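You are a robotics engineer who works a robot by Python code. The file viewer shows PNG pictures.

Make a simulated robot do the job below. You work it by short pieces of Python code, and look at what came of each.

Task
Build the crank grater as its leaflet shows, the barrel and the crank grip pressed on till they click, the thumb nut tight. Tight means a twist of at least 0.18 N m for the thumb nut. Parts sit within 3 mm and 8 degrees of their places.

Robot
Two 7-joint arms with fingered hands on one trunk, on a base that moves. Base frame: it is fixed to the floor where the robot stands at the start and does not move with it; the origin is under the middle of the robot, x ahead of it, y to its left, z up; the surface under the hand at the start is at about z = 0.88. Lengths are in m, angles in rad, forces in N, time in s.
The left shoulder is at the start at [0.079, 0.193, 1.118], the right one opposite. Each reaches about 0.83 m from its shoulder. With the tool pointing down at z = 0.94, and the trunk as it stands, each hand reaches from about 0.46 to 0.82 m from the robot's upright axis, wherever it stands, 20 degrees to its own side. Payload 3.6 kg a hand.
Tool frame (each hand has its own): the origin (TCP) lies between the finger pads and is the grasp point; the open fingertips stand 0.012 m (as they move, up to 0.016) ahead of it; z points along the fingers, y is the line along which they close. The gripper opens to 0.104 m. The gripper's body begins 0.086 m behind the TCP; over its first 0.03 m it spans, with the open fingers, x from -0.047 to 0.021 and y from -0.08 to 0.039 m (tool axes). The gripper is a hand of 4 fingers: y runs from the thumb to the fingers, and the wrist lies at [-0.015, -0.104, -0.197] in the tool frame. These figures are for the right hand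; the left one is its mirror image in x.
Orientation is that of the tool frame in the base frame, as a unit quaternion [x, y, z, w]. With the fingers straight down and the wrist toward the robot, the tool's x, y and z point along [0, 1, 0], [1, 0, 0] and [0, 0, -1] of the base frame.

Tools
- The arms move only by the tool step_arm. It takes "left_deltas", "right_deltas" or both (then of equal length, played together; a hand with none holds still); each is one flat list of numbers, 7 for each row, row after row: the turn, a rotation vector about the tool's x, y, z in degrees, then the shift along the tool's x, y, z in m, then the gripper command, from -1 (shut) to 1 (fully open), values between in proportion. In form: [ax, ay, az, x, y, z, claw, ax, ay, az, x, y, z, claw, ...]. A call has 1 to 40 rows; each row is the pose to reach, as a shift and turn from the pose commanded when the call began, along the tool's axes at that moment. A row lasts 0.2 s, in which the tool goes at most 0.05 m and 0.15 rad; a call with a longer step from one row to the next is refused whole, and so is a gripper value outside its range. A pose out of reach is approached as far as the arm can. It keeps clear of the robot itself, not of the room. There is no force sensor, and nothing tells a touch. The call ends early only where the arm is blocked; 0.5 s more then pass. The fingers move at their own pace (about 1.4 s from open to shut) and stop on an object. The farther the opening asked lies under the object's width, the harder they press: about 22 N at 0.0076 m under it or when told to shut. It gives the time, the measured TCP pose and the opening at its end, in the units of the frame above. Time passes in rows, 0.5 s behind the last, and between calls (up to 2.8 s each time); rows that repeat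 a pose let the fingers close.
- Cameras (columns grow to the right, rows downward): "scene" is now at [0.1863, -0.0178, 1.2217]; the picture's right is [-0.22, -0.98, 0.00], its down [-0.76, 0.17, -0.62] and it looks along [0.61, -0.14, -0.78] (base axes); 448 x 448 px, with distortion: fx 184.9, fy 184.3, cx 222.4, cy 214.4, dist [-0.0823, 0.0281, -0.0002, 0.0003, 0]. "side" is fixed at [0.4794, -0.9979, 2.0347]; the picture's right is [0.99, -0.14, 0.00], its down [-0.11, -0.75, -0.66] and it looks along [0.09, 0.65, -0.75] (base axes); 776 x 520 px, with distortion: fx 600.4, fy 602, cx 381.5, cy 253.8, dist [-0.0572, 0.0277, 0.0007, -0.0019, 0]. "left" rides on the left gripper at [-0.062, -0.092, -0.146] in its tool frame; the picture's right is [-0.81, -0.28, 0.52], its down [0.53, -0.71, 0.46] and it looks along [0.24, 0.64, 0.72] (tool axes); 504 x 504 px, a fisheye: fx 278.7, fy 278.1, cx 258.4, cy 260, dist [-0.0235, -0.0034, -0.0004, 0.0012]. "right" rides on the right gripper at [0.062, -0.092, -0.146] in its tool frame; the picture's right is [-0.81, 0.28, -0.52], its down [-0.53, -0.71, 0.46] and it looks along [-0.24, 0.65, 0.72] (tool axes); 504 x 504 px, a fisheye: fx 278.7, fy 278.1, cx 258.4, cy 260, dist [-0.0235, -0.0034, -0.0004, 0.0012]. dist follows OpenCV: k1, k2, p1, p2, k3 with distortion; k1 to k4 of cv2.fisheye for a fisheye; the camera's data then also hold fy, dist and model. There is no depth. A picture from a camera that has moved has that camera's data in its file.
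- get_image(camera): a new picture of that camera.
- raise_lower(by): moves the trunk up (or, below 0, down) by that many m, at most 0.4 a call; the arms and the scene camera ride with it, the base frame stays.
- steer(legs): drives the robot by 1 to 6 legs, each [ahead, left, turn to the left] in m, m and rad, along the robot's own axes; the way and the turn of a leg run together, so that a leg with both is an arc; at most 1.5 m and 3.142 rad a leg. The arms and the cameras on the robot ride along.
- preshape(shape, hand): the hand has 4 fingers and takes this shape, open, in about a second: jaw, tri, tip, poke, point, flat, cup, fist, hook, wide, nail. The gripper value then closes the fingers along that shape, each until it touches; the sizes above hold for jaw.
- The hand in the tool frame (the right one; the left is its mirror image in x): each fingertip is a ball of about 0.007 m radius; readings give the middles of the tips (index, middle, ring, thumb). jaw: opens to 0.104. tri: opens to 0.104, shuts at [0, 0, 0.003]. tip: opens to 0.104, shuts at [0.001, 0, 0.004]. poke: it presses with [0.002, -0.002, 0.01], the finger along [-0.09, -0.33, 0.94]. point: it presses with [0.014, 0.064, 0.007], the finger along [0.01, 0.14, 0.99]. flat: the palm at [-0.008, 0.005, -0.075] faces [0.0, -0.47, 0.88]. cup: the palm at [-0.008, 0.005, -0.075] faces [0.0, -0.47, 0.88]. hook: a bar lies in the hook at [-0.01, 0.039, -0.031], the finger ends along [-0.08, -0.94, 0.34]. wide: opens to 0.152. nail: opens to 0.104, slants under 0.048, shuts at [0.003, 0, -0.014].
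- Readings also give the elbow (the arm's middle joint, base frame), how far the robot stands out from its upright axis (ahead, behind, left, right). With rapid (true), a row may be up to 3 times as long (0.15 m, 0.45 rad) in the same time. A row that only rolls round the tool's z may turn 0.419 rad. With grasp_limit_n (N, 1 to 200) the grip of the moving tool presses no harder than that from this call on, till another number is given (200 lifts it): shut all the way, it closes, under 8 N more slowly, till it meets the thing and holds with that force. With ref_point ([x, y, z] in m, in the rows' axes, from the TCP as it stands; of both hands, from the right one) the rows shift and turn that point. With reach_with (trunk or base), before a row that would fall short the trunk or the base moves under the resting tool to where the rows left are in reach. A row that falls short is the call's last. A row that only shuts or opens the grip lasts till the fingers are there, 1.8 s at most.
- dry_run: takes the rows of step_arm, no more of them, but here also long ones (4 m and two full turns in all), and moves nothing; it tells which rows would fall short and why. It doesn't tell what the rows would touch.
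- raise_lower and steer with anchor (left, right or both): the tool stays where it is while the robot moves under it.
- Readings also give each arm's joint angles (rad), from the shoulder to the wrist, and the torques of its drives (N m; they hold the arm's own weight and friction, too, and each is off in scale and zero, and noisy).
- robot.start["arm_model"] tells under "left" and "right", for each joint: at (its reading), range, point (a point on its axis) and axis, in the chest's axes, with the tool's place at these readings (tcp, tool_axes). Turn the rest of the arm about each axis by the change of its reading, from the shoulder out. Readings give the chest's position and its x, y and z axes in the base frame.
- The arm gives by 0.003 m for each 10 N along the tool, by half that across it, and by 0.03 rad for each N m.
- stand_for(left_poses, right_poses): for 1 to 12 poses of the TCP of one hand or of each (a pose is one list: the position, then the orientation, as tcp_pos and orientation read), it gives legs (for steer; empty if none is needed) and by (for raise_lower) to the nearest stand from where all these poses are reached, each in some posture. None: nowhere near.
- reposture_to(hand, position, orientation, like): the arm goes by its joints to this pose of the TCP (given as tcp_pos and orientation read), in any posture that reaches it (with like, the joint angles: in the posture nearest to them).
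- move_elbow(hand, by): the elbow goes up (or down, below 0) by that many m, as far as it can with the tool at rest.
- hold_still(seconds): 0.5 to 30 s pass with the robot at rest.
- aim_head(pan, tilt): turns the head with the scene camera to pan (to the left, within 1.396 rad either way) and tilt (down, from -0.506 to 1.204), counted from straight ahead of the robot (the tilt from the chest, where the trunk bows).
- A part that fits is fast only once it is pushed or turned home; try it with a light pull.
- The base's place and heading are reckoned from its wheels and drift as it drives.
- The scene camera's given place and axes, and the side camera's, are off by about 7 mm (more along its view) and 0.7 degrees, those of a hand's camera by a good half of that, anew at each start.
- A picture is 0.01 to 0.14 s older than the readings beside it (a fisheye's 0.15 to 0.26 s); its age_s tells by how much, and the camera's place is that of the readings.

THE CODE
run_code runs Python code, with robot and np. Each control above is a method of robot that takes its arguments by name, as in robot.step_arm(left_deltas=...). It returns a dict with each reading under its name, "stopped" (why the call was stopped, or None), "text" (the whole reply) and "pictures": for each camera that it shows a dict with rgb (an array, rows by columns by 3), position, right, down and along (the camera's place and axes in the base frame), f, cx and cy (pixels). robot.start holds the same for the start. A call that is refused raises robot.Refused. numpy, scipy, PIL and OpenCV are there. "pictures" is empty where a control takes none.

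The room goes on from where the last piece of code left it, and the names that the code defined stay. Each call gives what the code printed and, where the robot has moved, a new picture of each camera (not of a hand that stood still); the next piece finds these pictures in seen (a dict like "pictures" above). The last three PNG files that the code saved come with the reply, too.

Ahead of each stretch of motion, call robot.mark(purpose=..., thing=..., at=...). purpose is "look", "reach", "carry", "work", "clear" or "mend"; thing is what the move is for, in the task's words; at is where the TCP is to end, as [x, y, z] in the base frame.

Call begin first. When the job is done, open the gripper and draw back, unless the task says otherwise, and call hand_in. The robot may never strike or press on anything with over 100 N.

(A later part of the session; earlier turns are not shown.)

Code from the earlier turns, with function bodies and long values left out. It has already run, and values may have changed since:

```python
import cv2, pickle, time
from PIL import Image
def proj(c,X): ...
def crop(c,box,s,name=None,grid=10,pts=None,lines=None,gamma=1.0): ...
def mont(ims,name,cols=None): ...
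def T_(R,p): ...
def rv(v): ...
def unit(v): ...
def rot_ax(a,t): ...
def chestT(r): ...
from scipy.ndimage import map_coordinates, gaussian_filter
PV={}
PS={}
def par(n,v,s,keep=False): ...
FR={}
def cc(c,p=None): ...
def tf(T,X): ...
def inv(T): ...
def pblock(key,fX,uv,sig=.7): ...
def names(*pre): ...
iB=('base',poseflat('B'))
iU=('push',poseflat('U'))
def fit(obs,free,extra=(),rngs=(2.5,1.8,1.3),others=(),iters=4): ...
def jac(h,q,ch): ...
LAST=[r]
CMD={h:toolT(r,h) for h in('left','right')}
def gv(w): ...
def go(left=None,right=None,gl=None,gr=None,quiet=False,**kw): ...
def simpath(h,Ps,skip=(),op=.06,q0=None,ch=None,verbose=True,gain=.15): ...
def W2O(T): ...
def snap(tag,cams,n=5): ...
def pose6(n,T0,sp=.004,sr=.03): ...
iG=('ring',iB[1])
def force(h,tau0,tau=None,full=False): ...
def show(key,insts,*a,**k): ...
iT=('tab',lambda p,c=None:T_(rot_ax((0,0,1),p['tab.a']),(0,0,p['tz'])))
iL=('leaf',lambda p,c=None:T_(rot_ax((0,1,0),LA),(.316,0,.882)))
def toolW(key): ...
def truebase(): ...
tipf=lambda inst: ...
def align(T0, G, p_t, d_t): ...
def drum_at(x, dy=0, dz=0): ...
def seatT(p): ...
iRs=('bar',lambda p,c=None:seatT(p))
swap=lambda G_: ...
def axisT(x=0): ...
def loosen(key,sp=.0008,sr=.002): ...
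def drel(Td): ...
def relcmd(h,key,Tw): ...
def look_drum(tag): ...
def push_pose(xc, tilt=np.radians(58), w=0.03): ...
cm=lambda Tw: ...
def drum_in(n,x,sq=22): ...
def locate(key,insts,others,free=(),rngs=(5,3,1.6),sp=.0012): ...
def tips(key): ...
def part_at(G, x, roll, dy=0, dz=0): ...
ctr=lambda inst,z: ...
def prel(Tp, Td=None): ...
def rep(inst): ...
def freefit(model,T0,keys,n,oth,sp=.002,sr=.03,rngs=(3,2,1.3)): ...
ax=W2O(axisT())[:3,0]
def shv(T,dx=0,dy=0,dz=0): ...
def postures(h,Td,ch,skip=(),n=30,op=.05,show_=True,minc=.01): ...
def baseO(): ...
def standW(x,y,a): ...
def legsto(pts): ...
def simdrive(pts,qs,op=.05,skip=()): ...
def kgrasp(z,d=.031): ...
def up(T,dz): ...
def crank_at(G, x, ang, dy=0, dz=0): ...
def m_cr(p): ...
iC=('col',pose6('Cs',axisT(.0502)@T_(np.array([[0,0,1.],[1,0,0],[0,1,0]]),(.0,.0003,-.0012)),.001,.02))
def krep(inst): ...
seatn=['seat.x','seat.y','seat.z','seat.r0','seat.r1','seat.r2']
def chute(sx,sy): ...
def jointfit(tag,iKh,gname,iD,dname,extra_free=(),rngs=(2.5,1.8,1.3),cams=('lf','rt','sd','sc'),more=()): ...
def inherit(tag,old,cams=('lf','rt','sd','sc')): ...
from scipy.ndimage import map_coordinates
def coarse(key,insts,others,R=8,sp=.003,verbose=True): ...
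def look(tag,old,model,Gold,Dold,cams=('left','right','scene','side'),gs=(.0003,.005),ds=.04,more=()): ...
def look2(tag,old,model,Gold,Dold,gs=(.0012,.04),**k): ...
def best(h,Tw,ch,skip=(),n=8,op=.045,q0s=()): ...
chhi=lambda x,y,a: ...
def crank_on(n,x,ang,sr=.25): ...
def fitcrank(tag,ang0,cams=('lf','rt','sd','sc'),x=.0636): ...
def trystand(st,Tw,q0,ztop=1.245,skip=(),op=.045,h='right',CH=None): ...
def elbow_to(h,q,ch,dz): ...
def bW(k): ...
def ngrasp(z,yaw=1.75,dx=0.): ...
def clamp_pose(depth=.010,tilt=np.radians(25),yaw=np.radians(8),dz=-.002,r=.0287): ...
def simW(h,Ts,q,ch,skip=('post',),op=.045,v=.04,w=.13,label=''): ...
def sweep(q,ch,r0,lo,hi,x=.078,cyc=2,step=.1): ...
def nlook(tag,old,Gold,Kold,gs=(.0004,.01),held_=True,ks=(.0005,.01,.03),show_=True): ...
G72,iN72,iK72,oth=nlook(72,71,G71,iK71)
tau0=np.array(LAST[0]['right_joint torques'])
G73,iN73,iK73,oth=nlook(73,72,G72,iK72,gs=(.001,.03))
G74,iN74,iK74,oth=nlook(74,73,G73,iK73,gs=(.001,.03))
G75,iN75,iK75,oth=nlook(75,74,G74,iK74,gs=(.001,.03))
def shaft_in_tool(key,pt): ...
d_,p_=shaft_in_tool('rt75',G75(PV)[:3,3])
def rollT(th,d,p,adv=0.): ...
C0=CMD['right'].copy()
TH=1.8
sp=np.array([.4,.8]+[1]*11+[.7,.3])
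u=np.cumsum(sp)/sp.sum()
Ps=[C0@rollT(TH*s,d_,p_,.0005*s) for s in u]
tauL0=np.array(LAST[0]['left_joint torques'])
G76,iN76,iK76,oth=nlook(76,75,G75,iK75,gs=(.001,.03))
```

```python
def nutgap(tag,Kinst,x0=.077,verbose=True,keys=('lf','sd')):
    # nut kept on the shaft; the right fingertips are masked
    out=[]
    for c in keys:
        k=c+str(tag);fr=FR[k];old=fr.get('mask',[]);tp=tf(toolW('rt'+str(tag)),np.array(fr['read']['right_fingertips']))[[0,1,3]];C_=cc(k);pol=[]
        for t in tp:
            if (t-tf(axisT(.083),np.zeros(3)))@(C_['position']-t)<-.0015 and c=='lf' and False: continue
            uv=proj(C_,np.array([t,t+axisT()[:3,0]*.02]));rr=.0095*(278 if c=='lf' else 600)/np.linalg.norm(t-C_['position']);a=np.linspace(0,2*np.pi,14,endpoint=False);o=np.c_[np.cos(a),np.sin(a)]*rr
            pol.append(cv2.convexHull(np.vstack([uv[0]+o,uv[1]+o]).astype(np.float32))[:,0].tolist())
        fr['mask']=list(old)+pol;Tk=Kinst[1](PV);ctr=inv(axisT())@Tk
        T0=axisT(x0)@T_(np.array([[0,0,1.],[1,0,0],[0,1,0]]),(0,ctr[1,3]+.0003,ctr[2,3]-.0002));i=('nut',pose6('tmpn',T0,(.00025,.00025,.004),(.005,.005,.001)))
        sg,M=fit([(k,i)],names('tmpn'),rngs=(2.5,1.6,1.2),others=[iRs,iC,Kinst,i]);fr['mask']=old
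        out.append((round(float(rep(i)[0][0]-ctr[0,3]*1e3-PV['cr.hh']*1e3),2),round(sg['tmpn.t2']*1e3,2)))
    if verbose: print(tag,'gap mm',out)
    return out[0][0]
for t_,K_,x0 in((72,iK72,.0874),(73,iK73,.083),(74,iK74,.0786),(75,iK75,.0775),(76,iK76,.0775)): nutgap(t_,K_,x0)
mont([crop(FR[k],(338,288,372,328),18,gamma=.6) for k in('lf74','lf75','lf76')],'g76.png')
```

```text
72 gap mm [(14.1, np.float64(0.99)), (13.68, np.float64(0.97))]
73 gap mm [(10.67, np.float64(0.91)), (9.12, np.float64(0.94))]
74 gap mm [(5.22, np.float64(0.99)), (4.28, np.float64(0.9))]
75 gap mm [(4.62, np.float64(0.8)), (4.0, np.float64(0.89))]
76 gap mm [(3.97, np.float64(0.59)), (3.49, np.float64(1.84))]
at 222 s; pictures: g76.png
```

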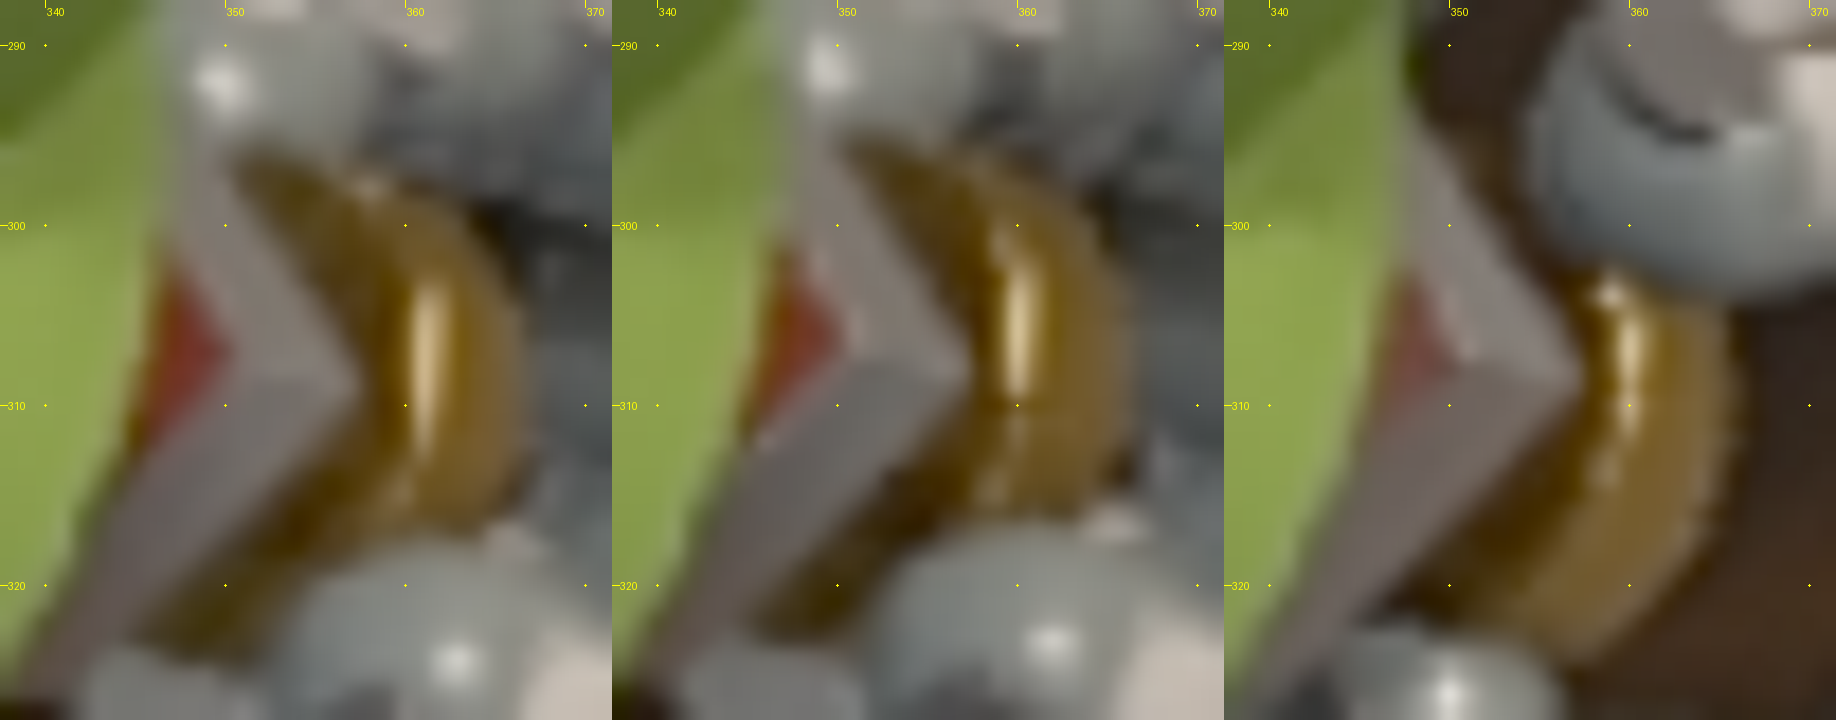

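```python
TAUS=[np.array(LAST[0]['right_joint torques'])]
A_=W2O(axisT());ax,ay,az=A_[:3,0],A_[:3,1],A_[:3,2]
# command pose on the shaft's axis at the stroke's end (roll 1.95); sag and retreat over the roll are made up for
dz_=np.array([0,0,1.]);Ral=rv(np.cross(dz_,d_));Cend=CMD['right']@T_(Ral,p_-Ral@np.array([0,0,p_[2]]));THE=1.95
def Bc(th,adv):
    T=Cend@T_(rot_ax((0,0,1),th-THE),(0,0,0));s=(th-.15)/1.8
    T[:3,3]+=-ax*(adv+.0014*s-.0005)+az*.0015*s-ay*.0004*s;return T
def cycle(adv0,dadv=.0008,lo=-.15,hi=THE,lim=12,nst=15,op=.040):
    C=CMD['right'].copy();g0=gv(op);rows=[C];gs=[g0]
    th0=CUR[0];T1=Bc(th0-.12,adv0);T1[:3,3]=Bc((th0+lo)/2,adv0)[:3,3];rows+=[T1];gs+=[g0]
    nr=int(np.ceil((th0-lo-.24)/.38))
    for s in np.linspace(0,1,nr+1)[1:]: rows+=[T1@T_(rot_ax((0,0,1),-(th0-lo-.24)*s),(0,0,0))];gs+=[g0]
    rows+=[Bc(lo,adv0)]*3;gs+=[g0,-1,-1]
    sp=np.array([.55]+[1]*(nst-2)+[.55]);u=np.cumsum(sp)/sp.sum()
    for s in u: rows+=[Bc(lo+(hi-lo)*s,adv0+dadv*s)];gs+=[-1]
    m=go(right=rows,gr=gs,grasp_limit_n=lim);CUR[0]=hi;TAUS.append(np.array(m['right_joint torques']));print('tau',m['right_joint torques'],m['right_fingertips']);return m
CUR=[THE]
simpath('right',[Bc(t,0) for t in np.arange(1.95,-.16,-.15)]+[Bc(t,0) for t in np.arange(-.15,1.96,.15)],gain=0,skip=('post',),op=.04)
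cycle(.0005,nst=16)
G77,iN77,iK77,oth=nlook(77,76,G76,iK76,gs=(.0015,.03),show_=False);nutgap(77,iK77,.0768)
mont([crop(FR[k],(338,288,372,328),14,gamma=.6) for k in('lf76','lf77')]+[crop(FR['rt77'],(205,270,295,365),6,gamma=.6)],'g77.png')
```

```text
right 30 rows; err 0.0 lim (0.43, 6, 29) {} end q [ 1.3   0.09 -0.41  1.08  1.36 -1.58  2.4 ] elbow [ 0.477 -0.895  1.047]
right t 229.7 pos [0.5805, -0.515, 1.0144] off(tool,mm) [ 0.7  1.2 -0.2] deg [ 0.09 -0.07  0.01] w 0.0223 q [1.332, 0.154, -0.545, 1.087, 1.487, -1.497, 2.412] elb [0.4884, -0.9071, 1.0514] chest [0.1343, -0.8469, 1.2275]
tau [16.76, -1.54, 2.29, 6.97, 0.65, 0.15, -0.11] [[0.0097, 0.0168, 0.0031], [-0.0097, 0.0175, 0.003], [-0.0253, -0.005, -0.0652], [-0.0008, -0.018, 0.0033]]
nut (array([72.8 ,  1.04,  0.84]), array([-1.96,  1.14])) crank ('hole', array([64.16, -0.29, -0.84]), 'tilt', array([ 1.08, -0.36]), 'ang', np.float64(-172.4)) seat [np.float64(0.0), np.float64(-0.0001), np.float64(0.0793), np.float64(0.0053), np.float64(0.0345), np.float64(0.0113)]
 nut-hub (axis frame) [3.85 1.24 1.71] tool [85.6  0.9 -1.3]
77 gap mm [(4.13, np.float64(0.59)), (3.09, np.float64(2.45))]
at 230 s; pictures: scene, right, side, g77.png
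```

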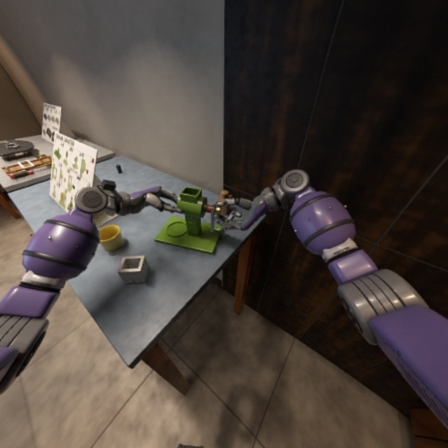

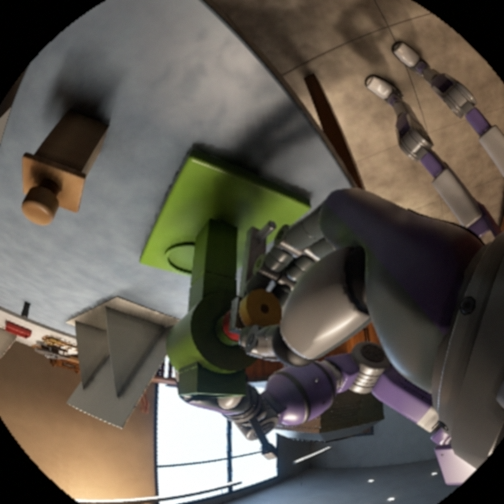

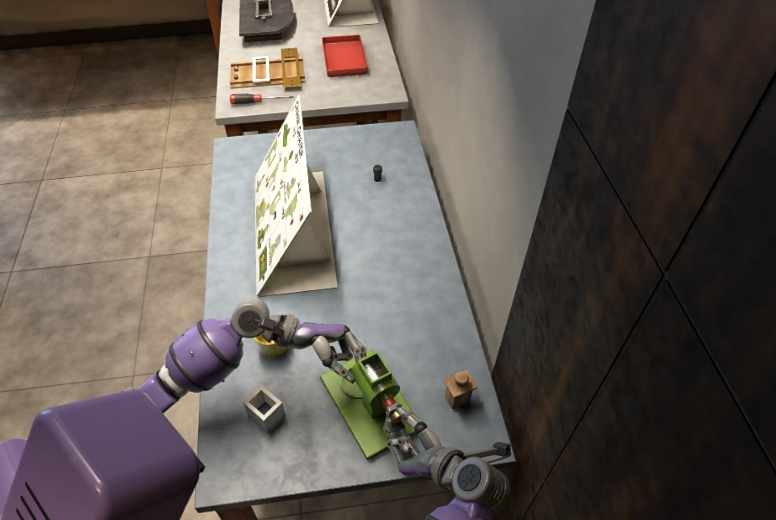

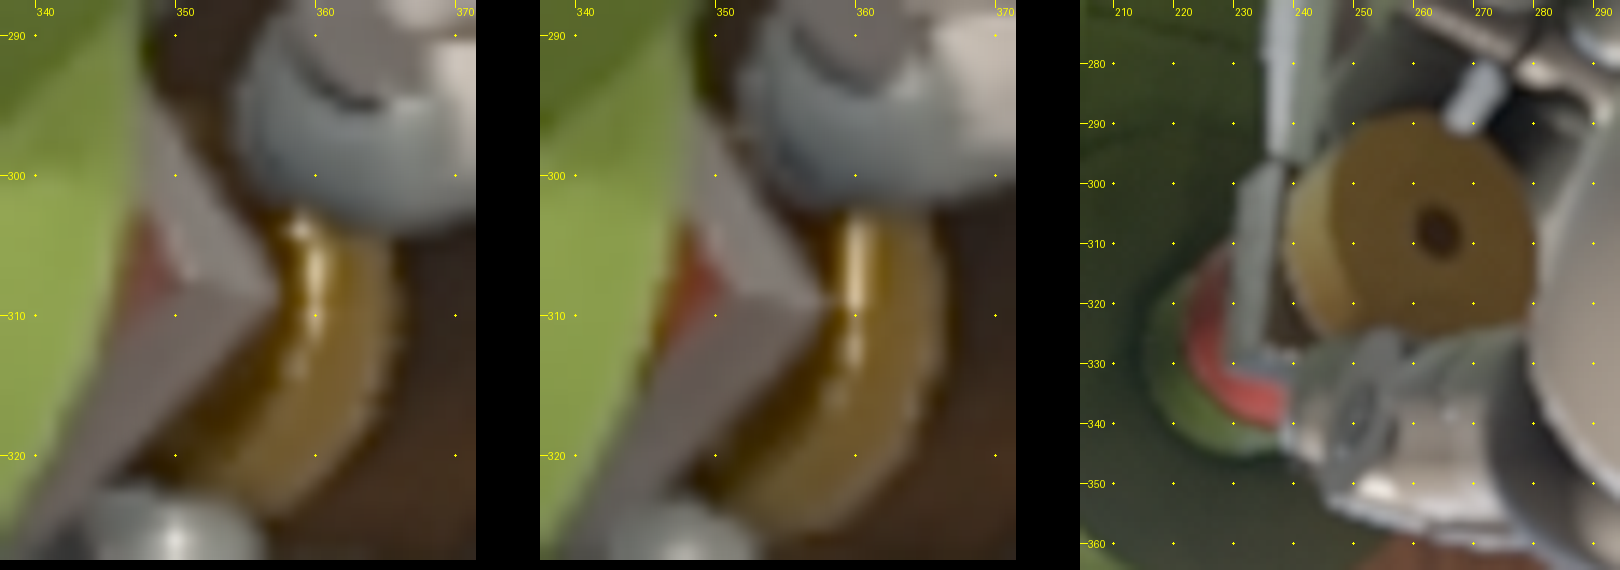

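```python
def relgap(tag,hole,ang=-172.6,showit=True):
    k='rt'+str(tag);fr=FR[k];old=fr['mask'];fr['mask']=[]
    rd=fr['read'];tips_=proj({kk:fr[kk] for kk in fr},tf(fr['tool']['right'],np.array(rd['right_fingertips'])))
    # tighter mask: thumb body and the palm only
    fr['mask']=[[(236,340),(240,329),(252,323),(278,323),(280,280),(330,280),(330,380),(245,372)],[(243,292),(244,272),(262,250),(300,250),(300,310),(277,308),(268,297),(255,288)]]
    Tk=iK74[1](PV);iKf=('cr',lambda p,c=None:Tk);par('gap',.004,.003);PV['gap']=.004
    for a in 'xy': par('gl'+a,0,.0002);PV['gl'+a]=0
    iNf=('nut',lambda p,c=None:Tk@T_(np.eye(3),(p['glx']+.0002,p['gly'],p['cr.hh']+p['gap'])));o=[iRs,iC,iKf,iNf,iB]
    loosen(k,.004,.003);ex=[pblock(k,lambda p:tf(iNf[1](p),np.array([[0,0,p['nut.h']]])),hole,.3)]
    coarse(k,[iKf,iC,iRs][:1]+[iC],o,R=4,verbose=False,sp=.004)
    sg,M=fit([(k,i) for i in(iRs,iC,iKf,iNf,iB,iT,iU)],names(k)+['gap','glx','gly'],extra=ex,rngs=(2.5,1.6,1.2),others=o)
    print(tag,'gap',round(PV['gap']*1e3,2),'+-',round(sg['gap']*1e3,2),'tool',((inv(axisT())@toolW(k))[:3,3]*1e3).round(1));im=show(k,[iKf,iNf,iC,iRs],(205,270,295,360),8,others=o,gamma=.6);fr['mask']=old;return im
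def holec(tag,u0):
    g=FR['rt'+str(tag)]['rgb'].sum(2);x0,y0=int(round(u0[0])),int(round(u0[1]));W=g[y0-7:y0+8,x0-7:x0+8];yy,xx=np.mgrid[-7:8,-7:8];ring=np.median(W[(np.hypot(xx,yy)>5.5)&(np.hypot(xx,yy)<7.5)])
    w=np.clip((ring-W)/(ring-W.min()),0,1);w=np.clip((w-.3)/.4,0,1)*(np.hypot(xx,yy)<6.5);return (x0+(w*xx).sum()/w.sum(),y0+(w*yy).sum()/w.sum())
ims=[]
for t_,u0 in((74,(259,311)),(75,(259,311)),(76,(259.5,312)),(77,(264,308))):
    h_=holec(t_,u0);print(np.round(h_,2));ims.append(relgap(t_,h_))
mont(ims,'rg77.png',2)
```

```text
[259.24 310.67]
74 gap 4.79 +- 0.37 tool [90.   1.8 -0.9]
[259.33 310.64]
75 gap 3.82 +- 0.37 tool [87.8  2.6 -1.2]
[259.59 312.07]
76 gap 3.49 +- 0.36 tool [88.8  0.  -2.9]
[264.29 308.22]
77 gap 4.49 +- 0.38 tool [85.6  1.  -1.3]
at 230 s; pictures: rg77.png
```

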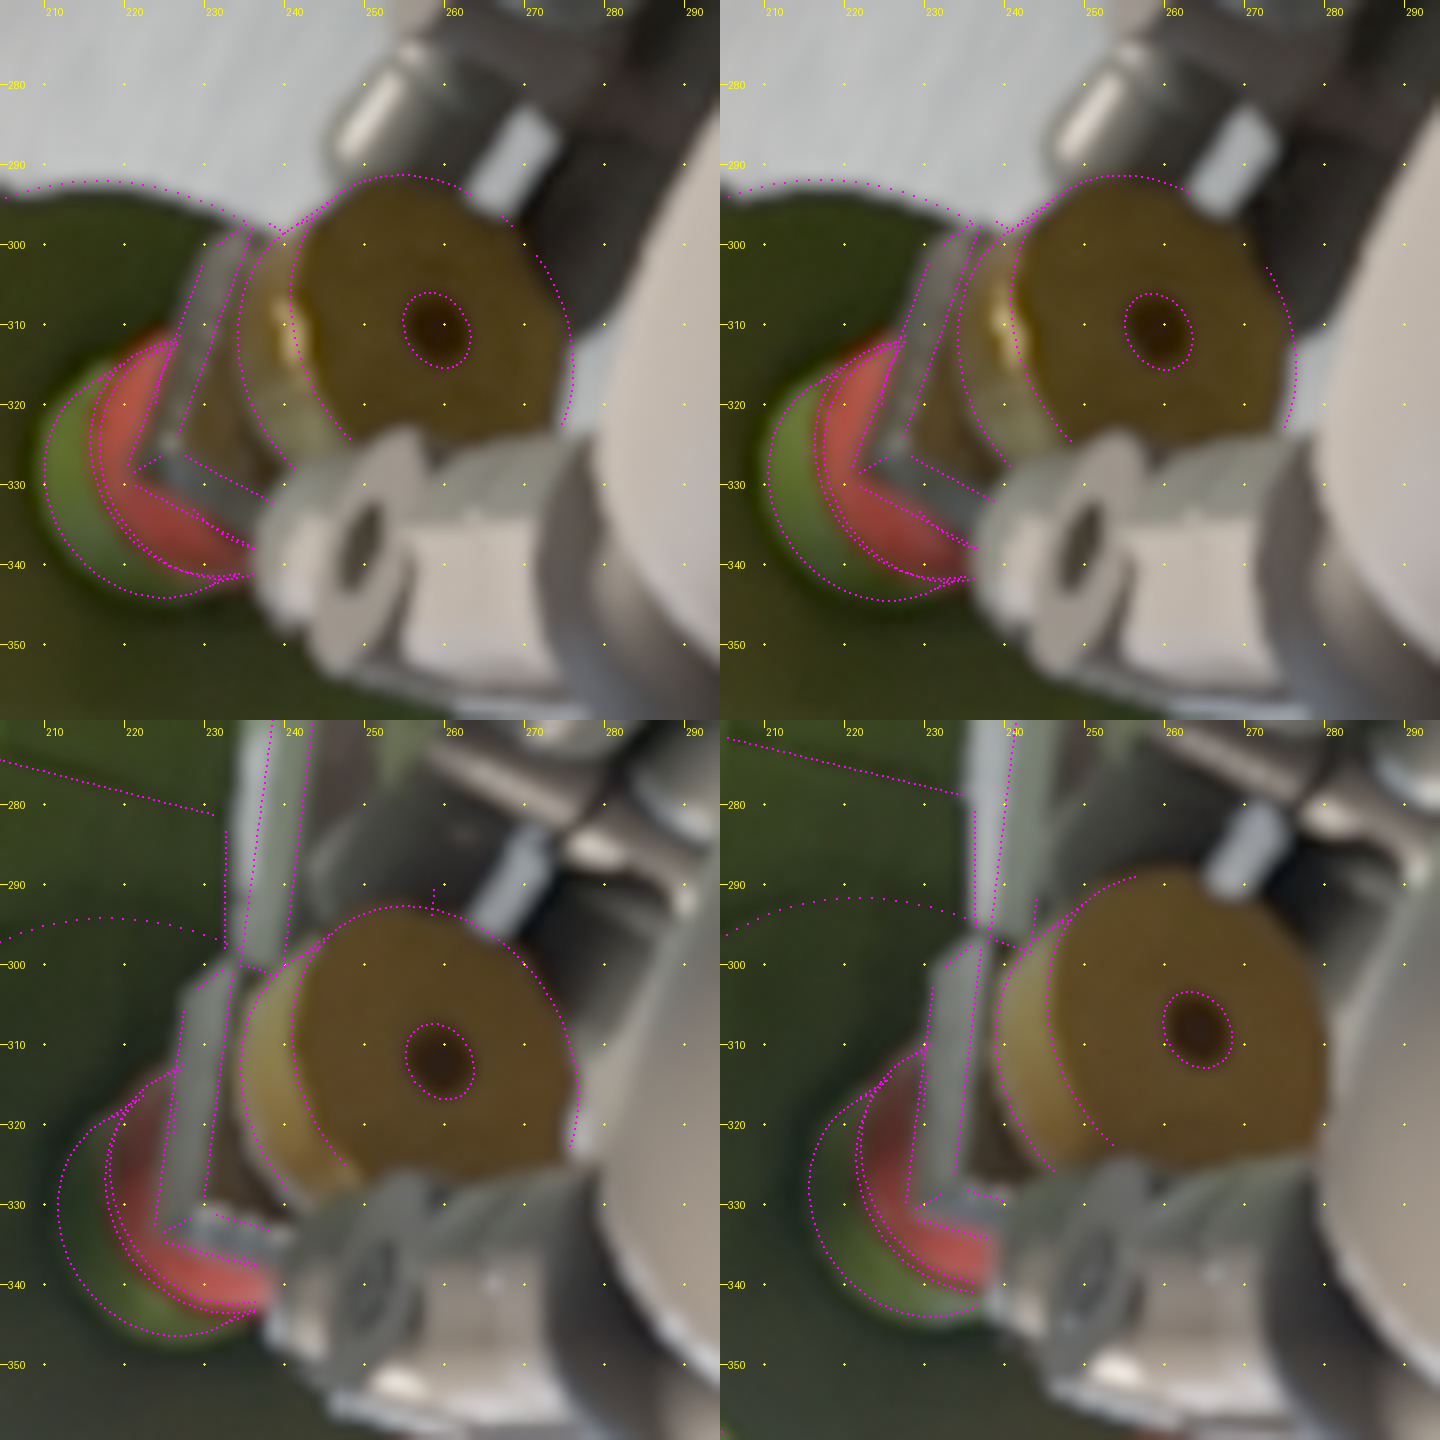

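```python
TLf=iL[1](PV,None); print(TLf.round(3))
def rect_leaf(key,y0,y1,s0,s1,res=.0004):
    ys=np.arange(y1,y0,-res);ss=np.arange(s1,s0,-res);Y,S_=np.meshgrid(ys,ss);a=np.array([.318,.885]);d=unit(np.array([.464,1.15])-a)
    X=np.c_[a[0]+d[0]*S_.ravel(),Y.ravel(),a[1]+d[1]*S_.ravel()];uv=proj(cc(key),X);im=FR[key]['rgb']
    return np.stack([map_coordinates(im[...,c],[uv[:,1],uv[:,0]],order=3) for c in range(3)],1).reshape(len(ss),len(ys),3)
ims=[]
for k in('sc0','sc3','sc62','lf47','sc47'):
    if k in FR: ims.append(Image.fromarray(np.clip(rect_leaf(k,.0,.22,.085,.2,.00025),0,255).astype(np.uint8)))
mont(ims,'leaf6.png',2);print([k for k in FR if k.startswith('sc')][:20])
```

```text
[[ 0.873  0.     0.488  0.316]
 [ 0.     1.     0.     0.   ]
 [-0.488  0.     0.873  0.882]
 [ 0.     0.     0.     1.   ]]
['sc0', 'sc1', 'sc2', 'sc3', 'sc4', 'sc5', 'sc6', 'sc7', 'sc8', 'sc9', 'sc10', 'sc11', 'sc12', 'sc13', 'sc14', 'sc15', 'sc16', 'sc17', 'sc18', 'sc19']
at 230 s; pictures: leaf6.png
```

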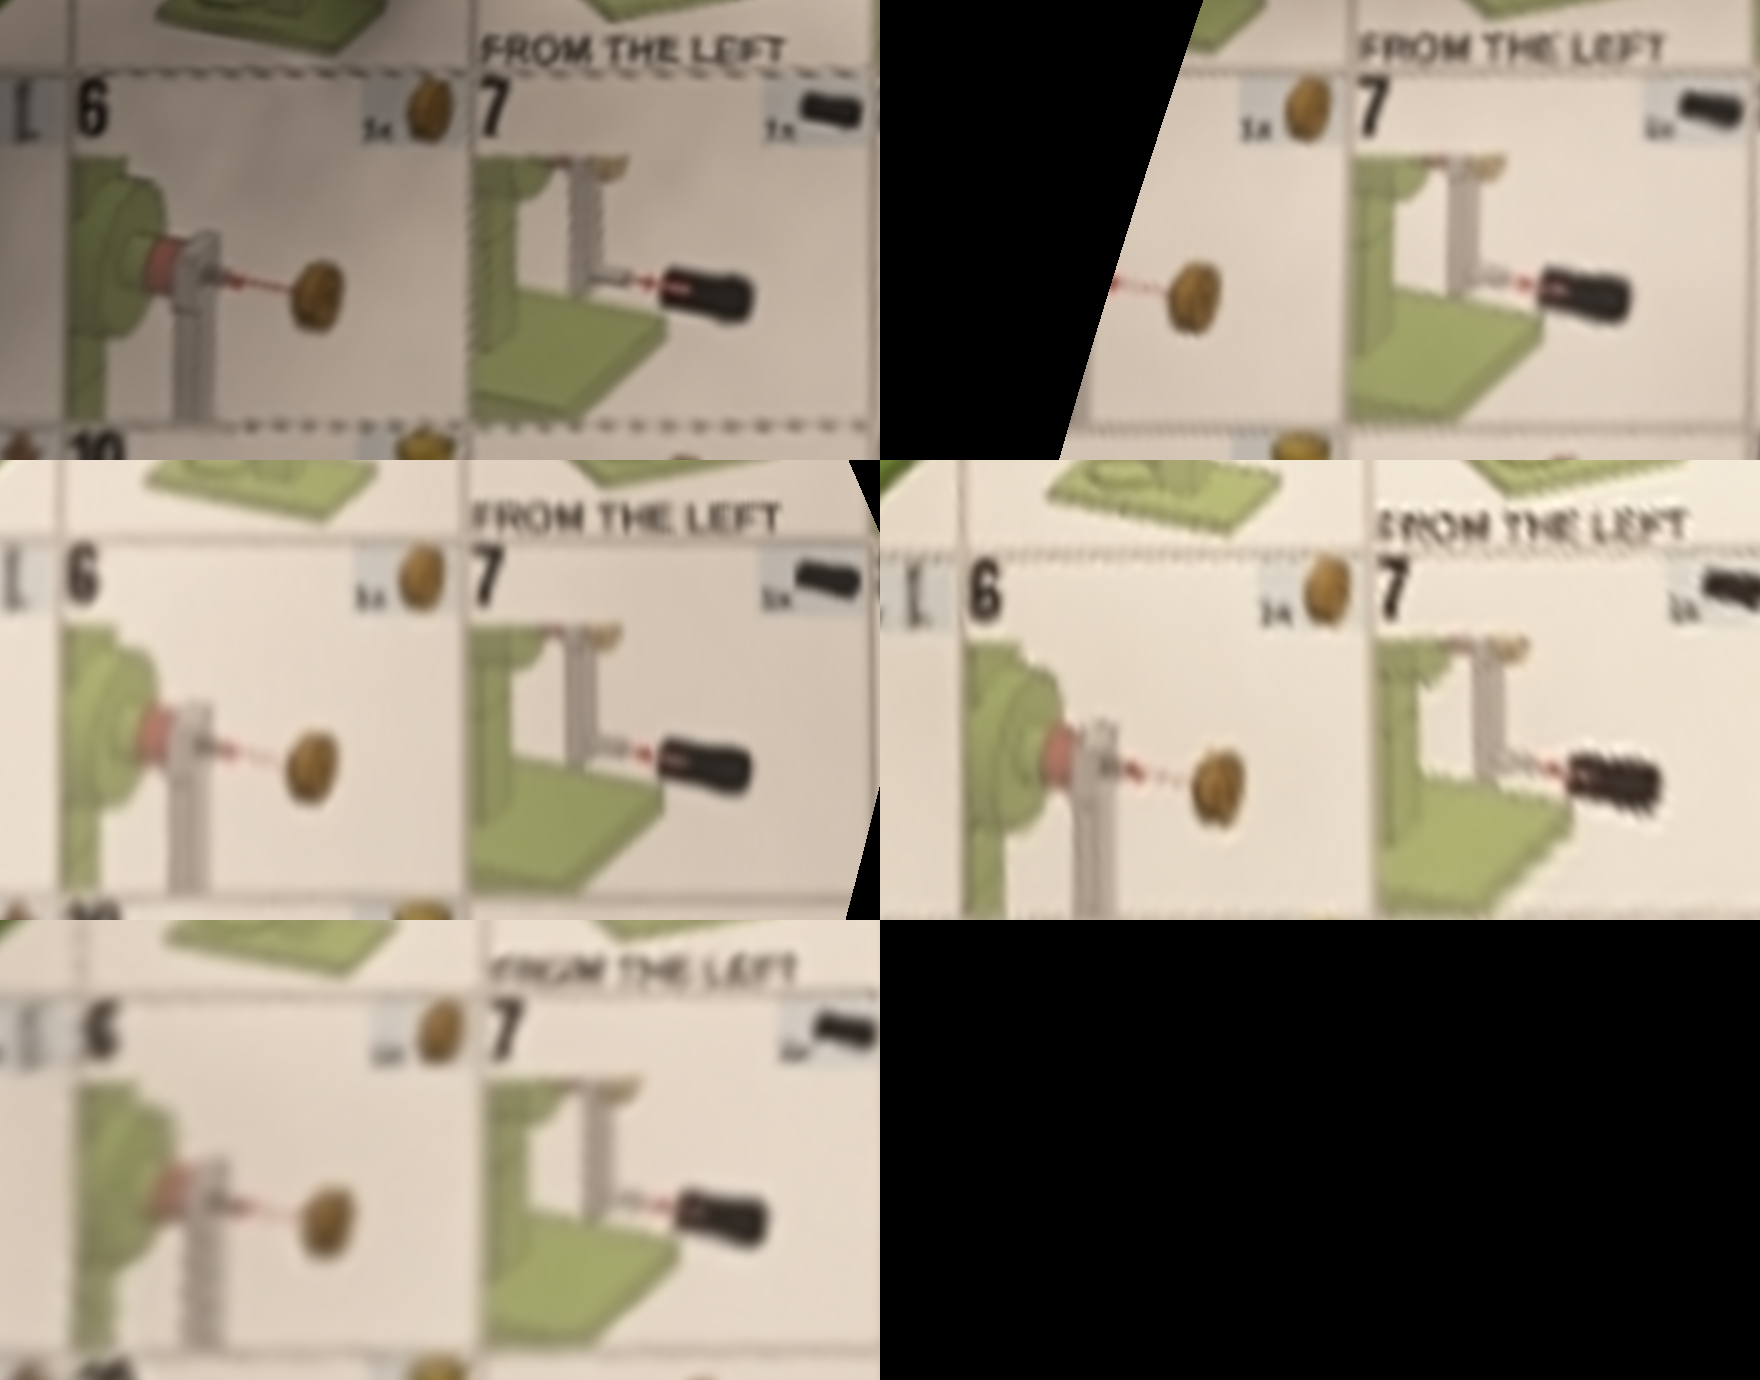

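```python
def cycle(adv0,push=.003,dadv=.0005,lo=-.15,hi=THE,lim=12,nst=16,op=.040,stop_after_push=False):
    C=CMD['right'].copy();g0=gv(op);rows=[C];gs=[g0]
    th0=CUR[0];T1=Bc(th0-.12,adv0);T1[:3,3]=Bc((th0+lo)/2,adv0)[:3,3];rows+=[T1];gs+=[g0]
    nr=int(np.ceil((th0-lo-.24)/.38))
    for s in np.linspace(0,1,nr+1)[1:]: rows+=[T1@T_(rot_ax((0,0,1),-(th0-lo-.24)*s),(0,0,0))];gs+=[g0]
    rows+=[Bc(lo,adv0)]*4;gs+=[g0,-1,-1,-1]
    sp=np.array([.3,.7]+[1]*(nst-3)+[.55]);u=np.cumsum(sp)/sp.sum()
    for i,s in enumerate(u): rows+=[Bc(lo+(hi-lo)*s,adv0+push*min(1,(i+1)/2)+dadv*s)];gs+=[-1]
    m=go(right=rows,gr=gs,grasp_limit_n=lim);CUR[0]=hi;TAUS.append(np.array(m['right_joint torques']));print('tau',m['right_joint torques'],m['right_fingertips']);return m
def after(tag,old,Kold,x0):
    snap(tag,['left','right','side'],n=7)
    for c in('lf','rt','sd'): inherit(tag,old,(c,))
    o=[iRs,iB,iG,iC,Kold,iU]
    for kk in(f'lf{tag}',f'rt{tag}'): coarse(kk,[iRs],o,verbose=False);locate(kk,[iRs,iB,iG,iT,iU],o,rngs=(2,1.5),sp=.003)
    for n in seatn: PS[n]=(PV[n],.0003 if n[5]!='r' else .005)
    K_=('cr',pose6(f'Ko{tag}',Kold[1](PV),.0005,(.01,.01,.05)));o=[iRs,iB,iG,iC,K_,iU]
    fit([(c+str(tag),i) for c in('lf','rt','sd') for i in(iRs,iB,iC,K_,iU,iT)],names(f'lf{tag}')+names(f'rt{tag}')+seatn+names(f'Ko{tag}'),rngs=(2.5,1.8,1.3),others=o)
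    print(krep(K_),'seat',[round(PV[n],4) for n in seatn]);nutgap(tag,K_,x0)
    g=gaussian_filter(FR[f'rt{tag}']['rgb'].sum(2),2)[298:322,250:274];v,u=np.unravel_index(g.argmin(),g.shape);h_=holec(tag,holec(tag,(u+250,v+298)));print('hole px',np.round(h_,2))
    global iK74
    keep=iK74;iK74=K_;im=relgap(tag,h_);iK74=keep
    mont([crop(FR[f'lf{old}'],(338,288,372,328),14,gamma=.6),crop(FR[f'lf{tag}'],(338,288,372,328),14,gamma=.6),im],f'gg{tag}.png');return K_
cycle(-.0027,nst=17,lim=16)
iK78=after(78,77,iK77,.0772)
```

```text
right t 237.7 pos [0.581, -0.5179, 1.0155] off(tool,mm) [-0.2  0.3 -2.5] deg [ 0.06 -0.15 -0.07] w 0.0203 q [1.325, 0.152, -0.527, 1.093, 1.477, -1.511, 2.409] elb [0.4901, -0.908, 1.0495] chest [0.1343, -0.8469, 1.2278]
tau [17.38, -1.9, 2.31, 6.93, 0.93, 0.25, -0.09] [[0.01, 0.0178, 0.003], [-0.0092, 0.0145, 0.0028], [-0.0248, -0.0037, -0.0652], [0.0, -0.0168, 0.0024]]
('hole', array([64.03,  0.05, -0.96]), 'tilt', array([ 0.82, -0.32]), 'ang', np.float64(-171.6)) seat [np.float64(0.0001), np.float64(-0.0002), np.float64(0.0794), np.float64(0.0096), np.float64(0.0328), np.float64(0.0153)]
78 gap mm [(4.16, np.float64(0.62)), (3.0, np.float64(2.17))]
hole px [260.24 308.32]
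78 gap 3.23 +- 0.38 tool [88.1  0.3 -0.8]
at 238 s; pictures: scene, side
```

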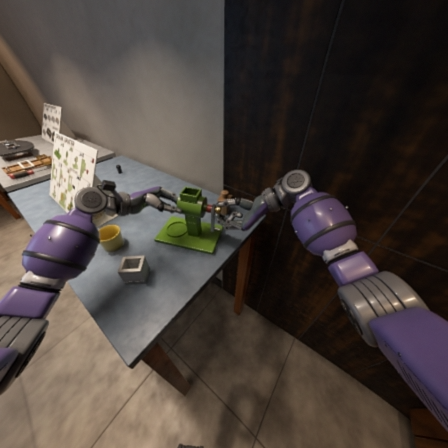

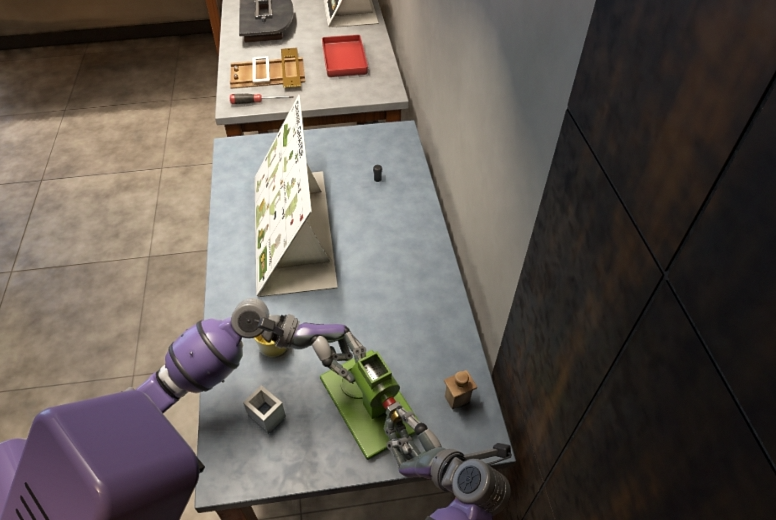

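View /workdir/runs/start0/gg78.png

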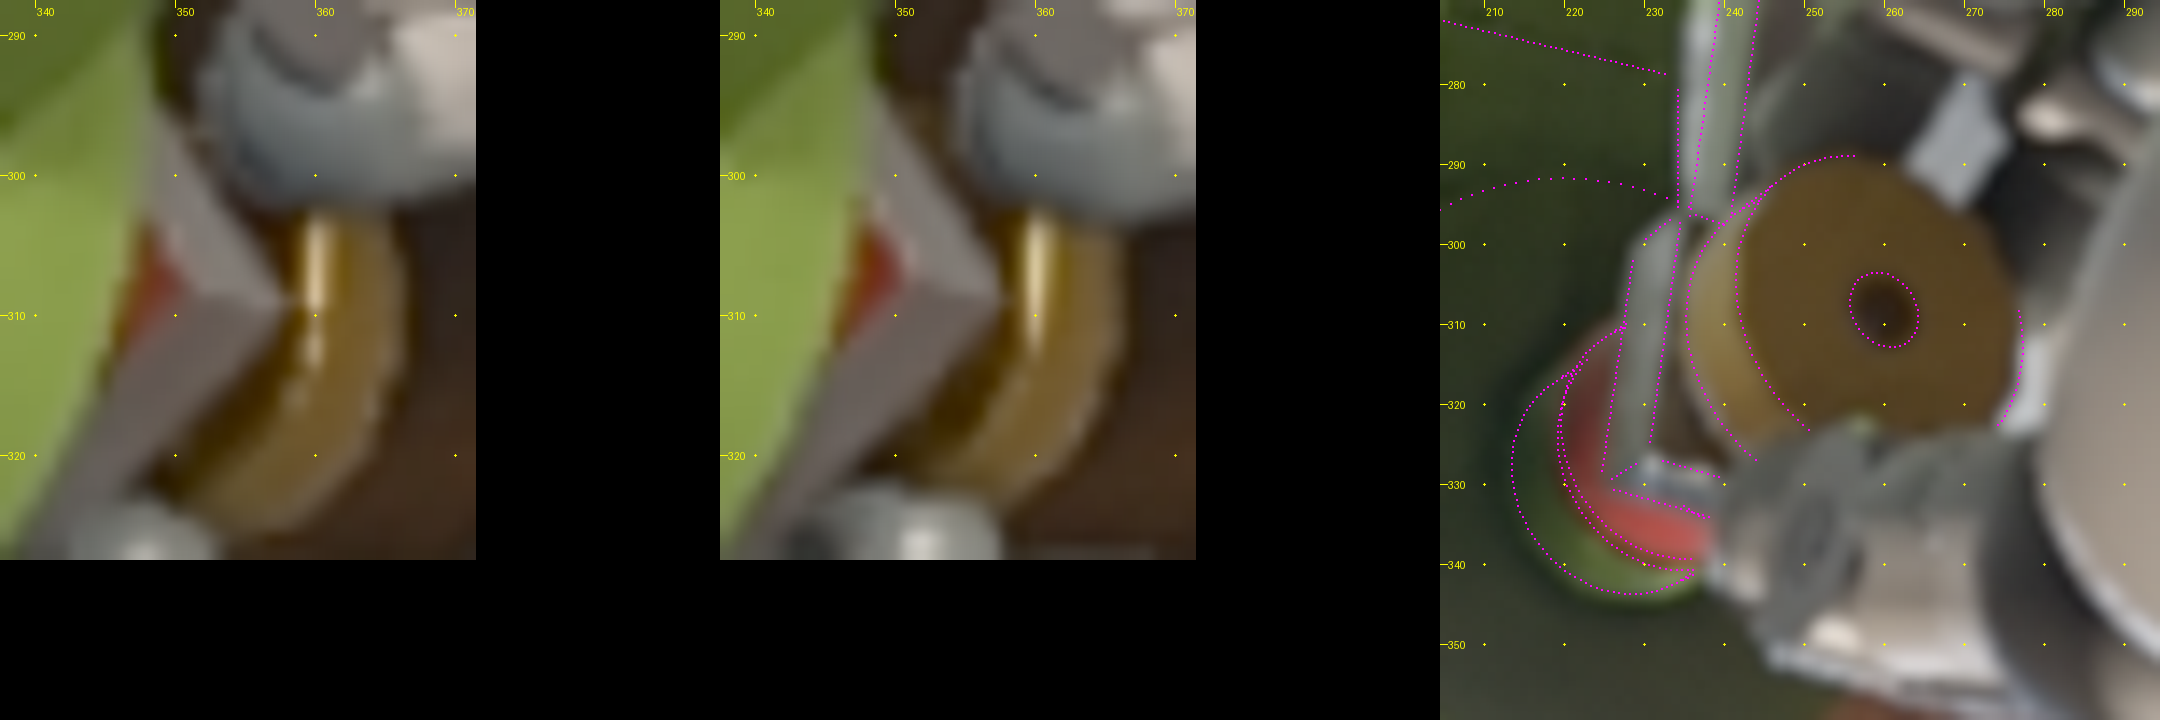

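```python
for t in TAUS[1:]:
    f=force('right',TAUS[0],t);A_=W2O(axisT())[:3,:3];print((A_.T@f[:3]).round(1),(A_.T@f[3:]).round(2))
T,J,pts=jac('right',np.array(LAST[0]['right_joint angles']),chestT(LAST[0]));print((J[3:].T@(-ax)).round(2),(J[:3].T@(-ax)).round(3),(J[:3].T@az).round(3),(J[:3].T@ay).round(3))
```

```text
[ 1.3 -2.   2.5] [ 0.12 -0.06 -0.07]
[ 0.7 -1.8  3.3] [ 0.03 -0.01 -0.02]
[-0.99 -0.1  -0.06 -0.81  0.49 -0.4   0.8 ] [ 0.043 -0.518 -0.123  0.129  0.078  0.069 -0.009] [ 0.53  -0.147  0.292  0.287  0.175  0.089 -0.024] [ 0.204  0.282  0.21  -0.128 -0.105  0.193  0.029]
at 238 s; pictures: none, as the robot has not moved
```

```python
C0=CMD['right'].copy();tau0=np.array(LAST[0]['right_joint torques'])
go(right=[shv(C0,d) for d in(.0015,.003,.0042,.0045)]);f=force('right',tau0);print(A_.T@f[:3],LAST[0]['right_joint torques'],LAST[0]['right_fingertips'])
iK79=after(79,78,iK78,.0785)
```

```text
right t 238.7 pos [0.5821, -0.5203, 1.0154] off(tool,mm) [-0.1  0.2 -0.7] deg [ 0.03 -0.31 -0.08] w 0.0201 q [1.323, 0.157, -0.525, 1.098, 1.478, -1.513, 2.41] elb [0.4878, -0.9094, 1.0506] chest [0.1341, -0.8464, 1.2277]
[ 4.9861  0.0754 -0.7982] [16.74, 0.85, 2.69, 6.11, 0.34, -0.16, -0.01] [[0.01, 0.0169, 0.0043], [-0.0092, 0.0145, 0.0028], [-0.0248, -0.0037, -0.0652], [-0.0007, -0.017, 0.0029]]
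('hole', array([64.15, -0.22, -0.75]), 'tilt', array([ 0.88, -0.28]), 'ang', np.float64(-173.0)) seat [np.float64(0.0001), np.float64(-0.0001), np.float64(0.0793), np.float64(0.0104), np.float64(0.0351), np.float64(0.0127)]
79 gap mm [(3.66, np.float64(0.6)), (3.83, np.float64(2.65))]
hole px [275.64 296.24]
79 gap 3.51 +- 0.43 tool [88.6 -0.3 -0.7]
at 239 s; pictures: scene, side
```

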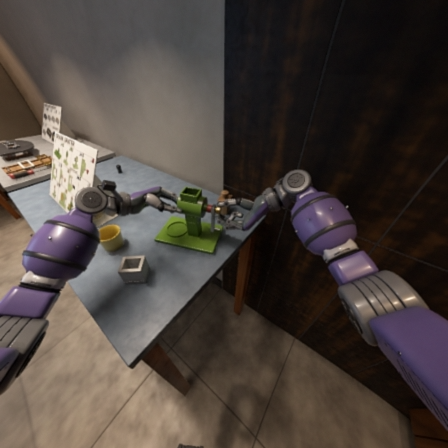

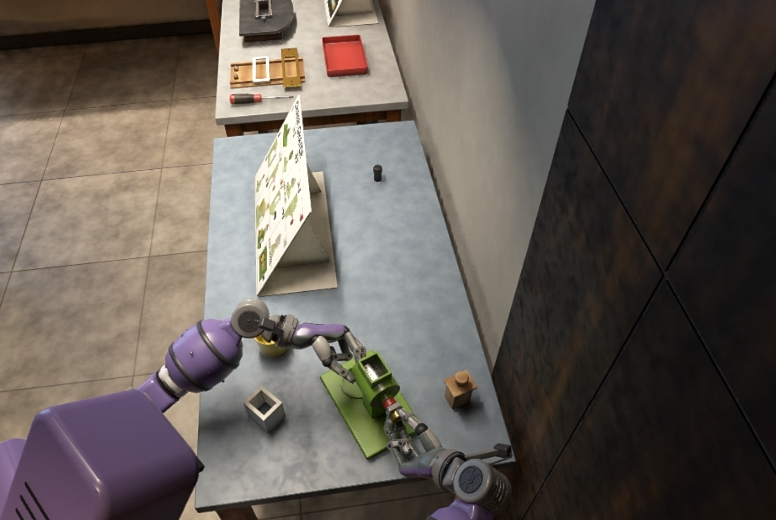

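View /workdir/runs/start0/gg79.png

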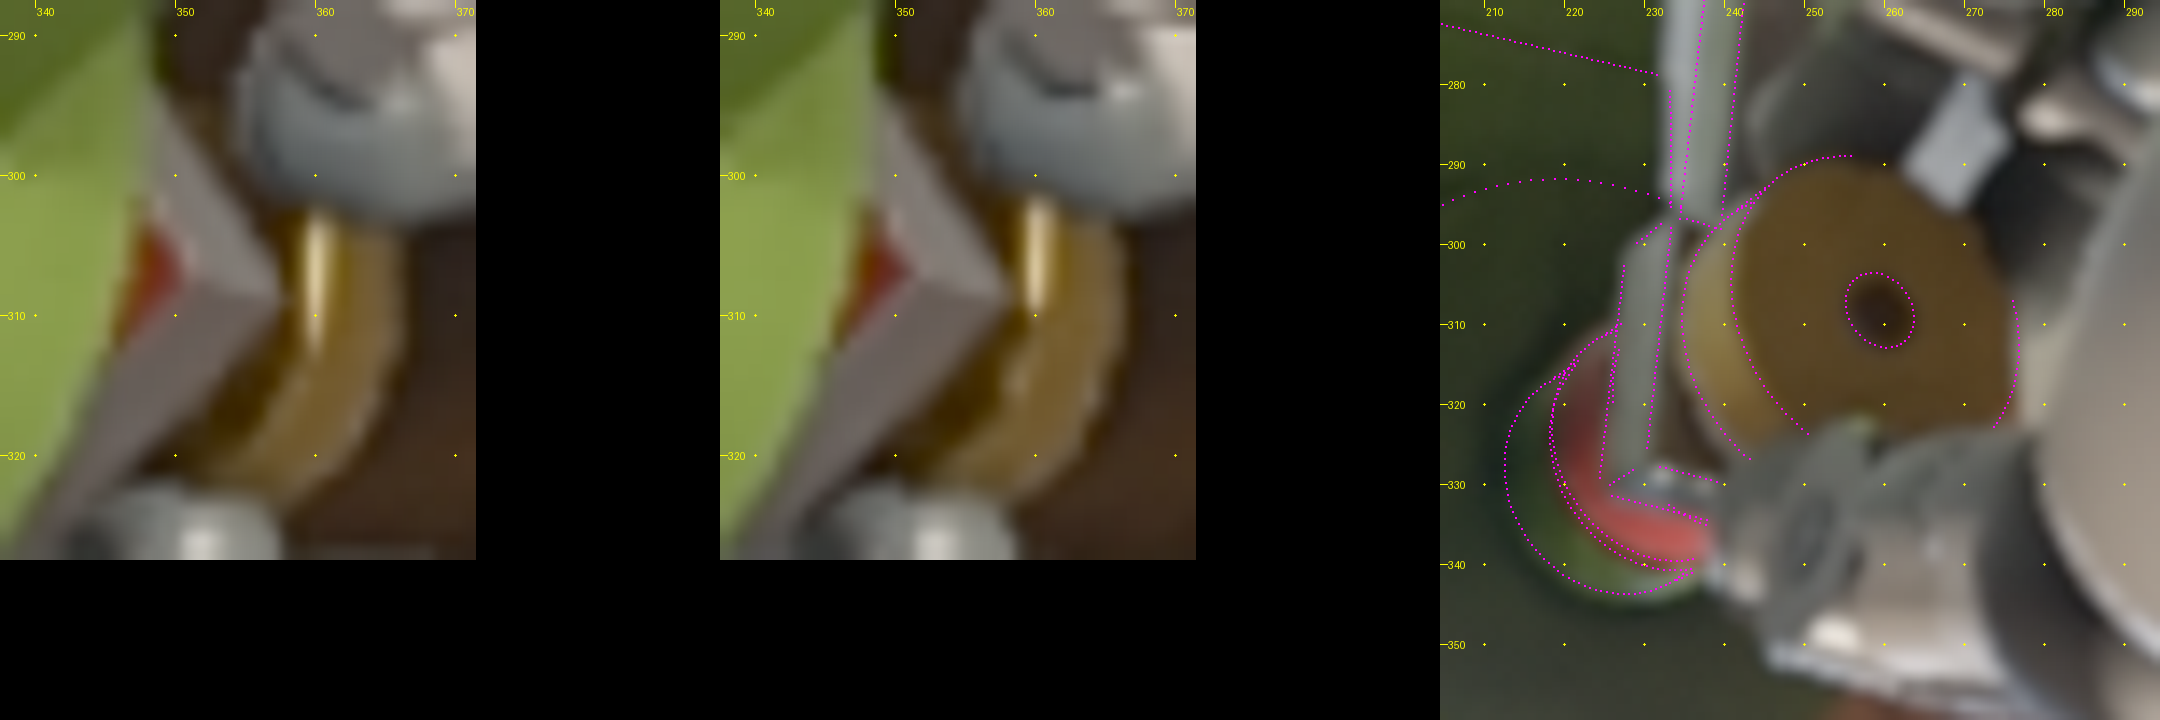

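```python
def cycle2(adv,lo=-.2,hi=THE,lim=14,nst=10,op=.039,tail=.0004):
    C=CMD['right'].copy();g0=gv(op);rows=[C];gs=[g0];th0=CUR[0]
    T1=Bc(th0-.13,adv);T1[:3,3]=Bc(.9,adv)[:3,3];rows+=[T1];gs+=[g0];Rz=lambda a:T_(rot_ax((0,0,1),a),(0,0,0))
    tot=th0-.13-lo;sp=np.array([1,1,1,1,1,.5]);
    for s in np.cumsum(sp)/sp.sum(): rows+=[T1@Rz(-tot*s)];gs+=[g0]
    T2=rows[-1];rows+=[T2]*2;gs+=[-1,-1]
    sp=np.array([.5]+[1]*(nst-1));tot=hi-lo-.12
    for s in np.cumsum(sp)/sp.sum(): rows+=[T2@Rz(tot*s)];gs+=[-1]
    Te=T2@Rz(hi-lo);Te[:3,3]=Bc(1.4,adv+tail)[:3,3];rows+=[Te];gs+=[-1]
    m=go(right=rows,gr=gs,grasp_limit_n=lim,quiet=True);CUR[0]=hi;TAUS.append(np.array(m['right_joint torques']));print('t',m['time'],'tau',m['right_joint torques'],'w',m['right_grip_width'],m['stopped']);return m
def after(tag,old,Kold,x0):
    snap(tag,['left','right','side'],n=7)
    for c in('lf','rt','sd'): inherit(tag,old,(c,))
    o=[iRs,iB,iG,iC,Kold,iU]
    for kk in(f'lf{tag}',f'rt{tag}'): coarse(kk,[iRs],o,verbose=False);locate(kk,[iRs,iB,iG,iT,iU],o,rngs=(2,1.5),sp=.003)
    for n in seatn: PS[n]=(PV[n],.0003 if n[5]!='r' else .005)
    K_=('cr',pose6(f'Ko{tag}',Kold[1](PV),.0005,(.01,.01,.05)));o=[iRs,iB,iG,iC,K_,iU]
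    fit([(c+str(tag),i) for c in('lf','rt','sd') for i in(iRs,iB,iC,K_,iU,iT)],names(f'lf{tag}')+names(f'rt{tag}')+seatn+names(f'Ko{tag}'),rngs=(2.5,1.8,1.3),others=o)
    print(krep(K_),'seat',[round(float(PV[n]),4) for n in seatn]);nutgap(tag,K_,x0)
    g=gaussian_filter(FR[f'rt{tag}']['rgb'].sum(2),2)[303:320,250:268];v,u=np.unravel_index(g.argmin(),g.shape);h_=holec(tag,holec(tag,(u+250,v+303)));print('hole px',np.round(h_,2))
    global iK74
    keep=iK74;iK74=K_;im=relgap(tag,h_);iK74=keep
    mont([crop(FR[f'lf{old}'],(338,288,372,328),14,gamma=.6),crop(FR[f'lf{tag}'],(338,288,372,328),14,gamma=.6),im],f'gg{tag}.png');return K_
cycle2(-.0012);iK80=after(80,79,iK79,.077)
```

```text
t 245.8 tau [16.17, 0.21, 2.5, 6.1, 0.21, 0.33, -0.02] w 0.0186 None
('hole', array([64.18, -0.25, -0.81]), 'tilt', array([ 0.99, -0.29]), 'ang', np.float64(-173.0)) seat [0.0, -0.0, 0.0793, 0.009, 0.0368, 0.0119]
80 gap mm [(2.69, np.float64(0.66)), (3.0, np.float64(2.55))]
hole px [260.71 308.46]
80 gap 3.01 +- 0.36 tool [87.2 -0.1 -1.1]
at 246 s; pictures: scene, side
```

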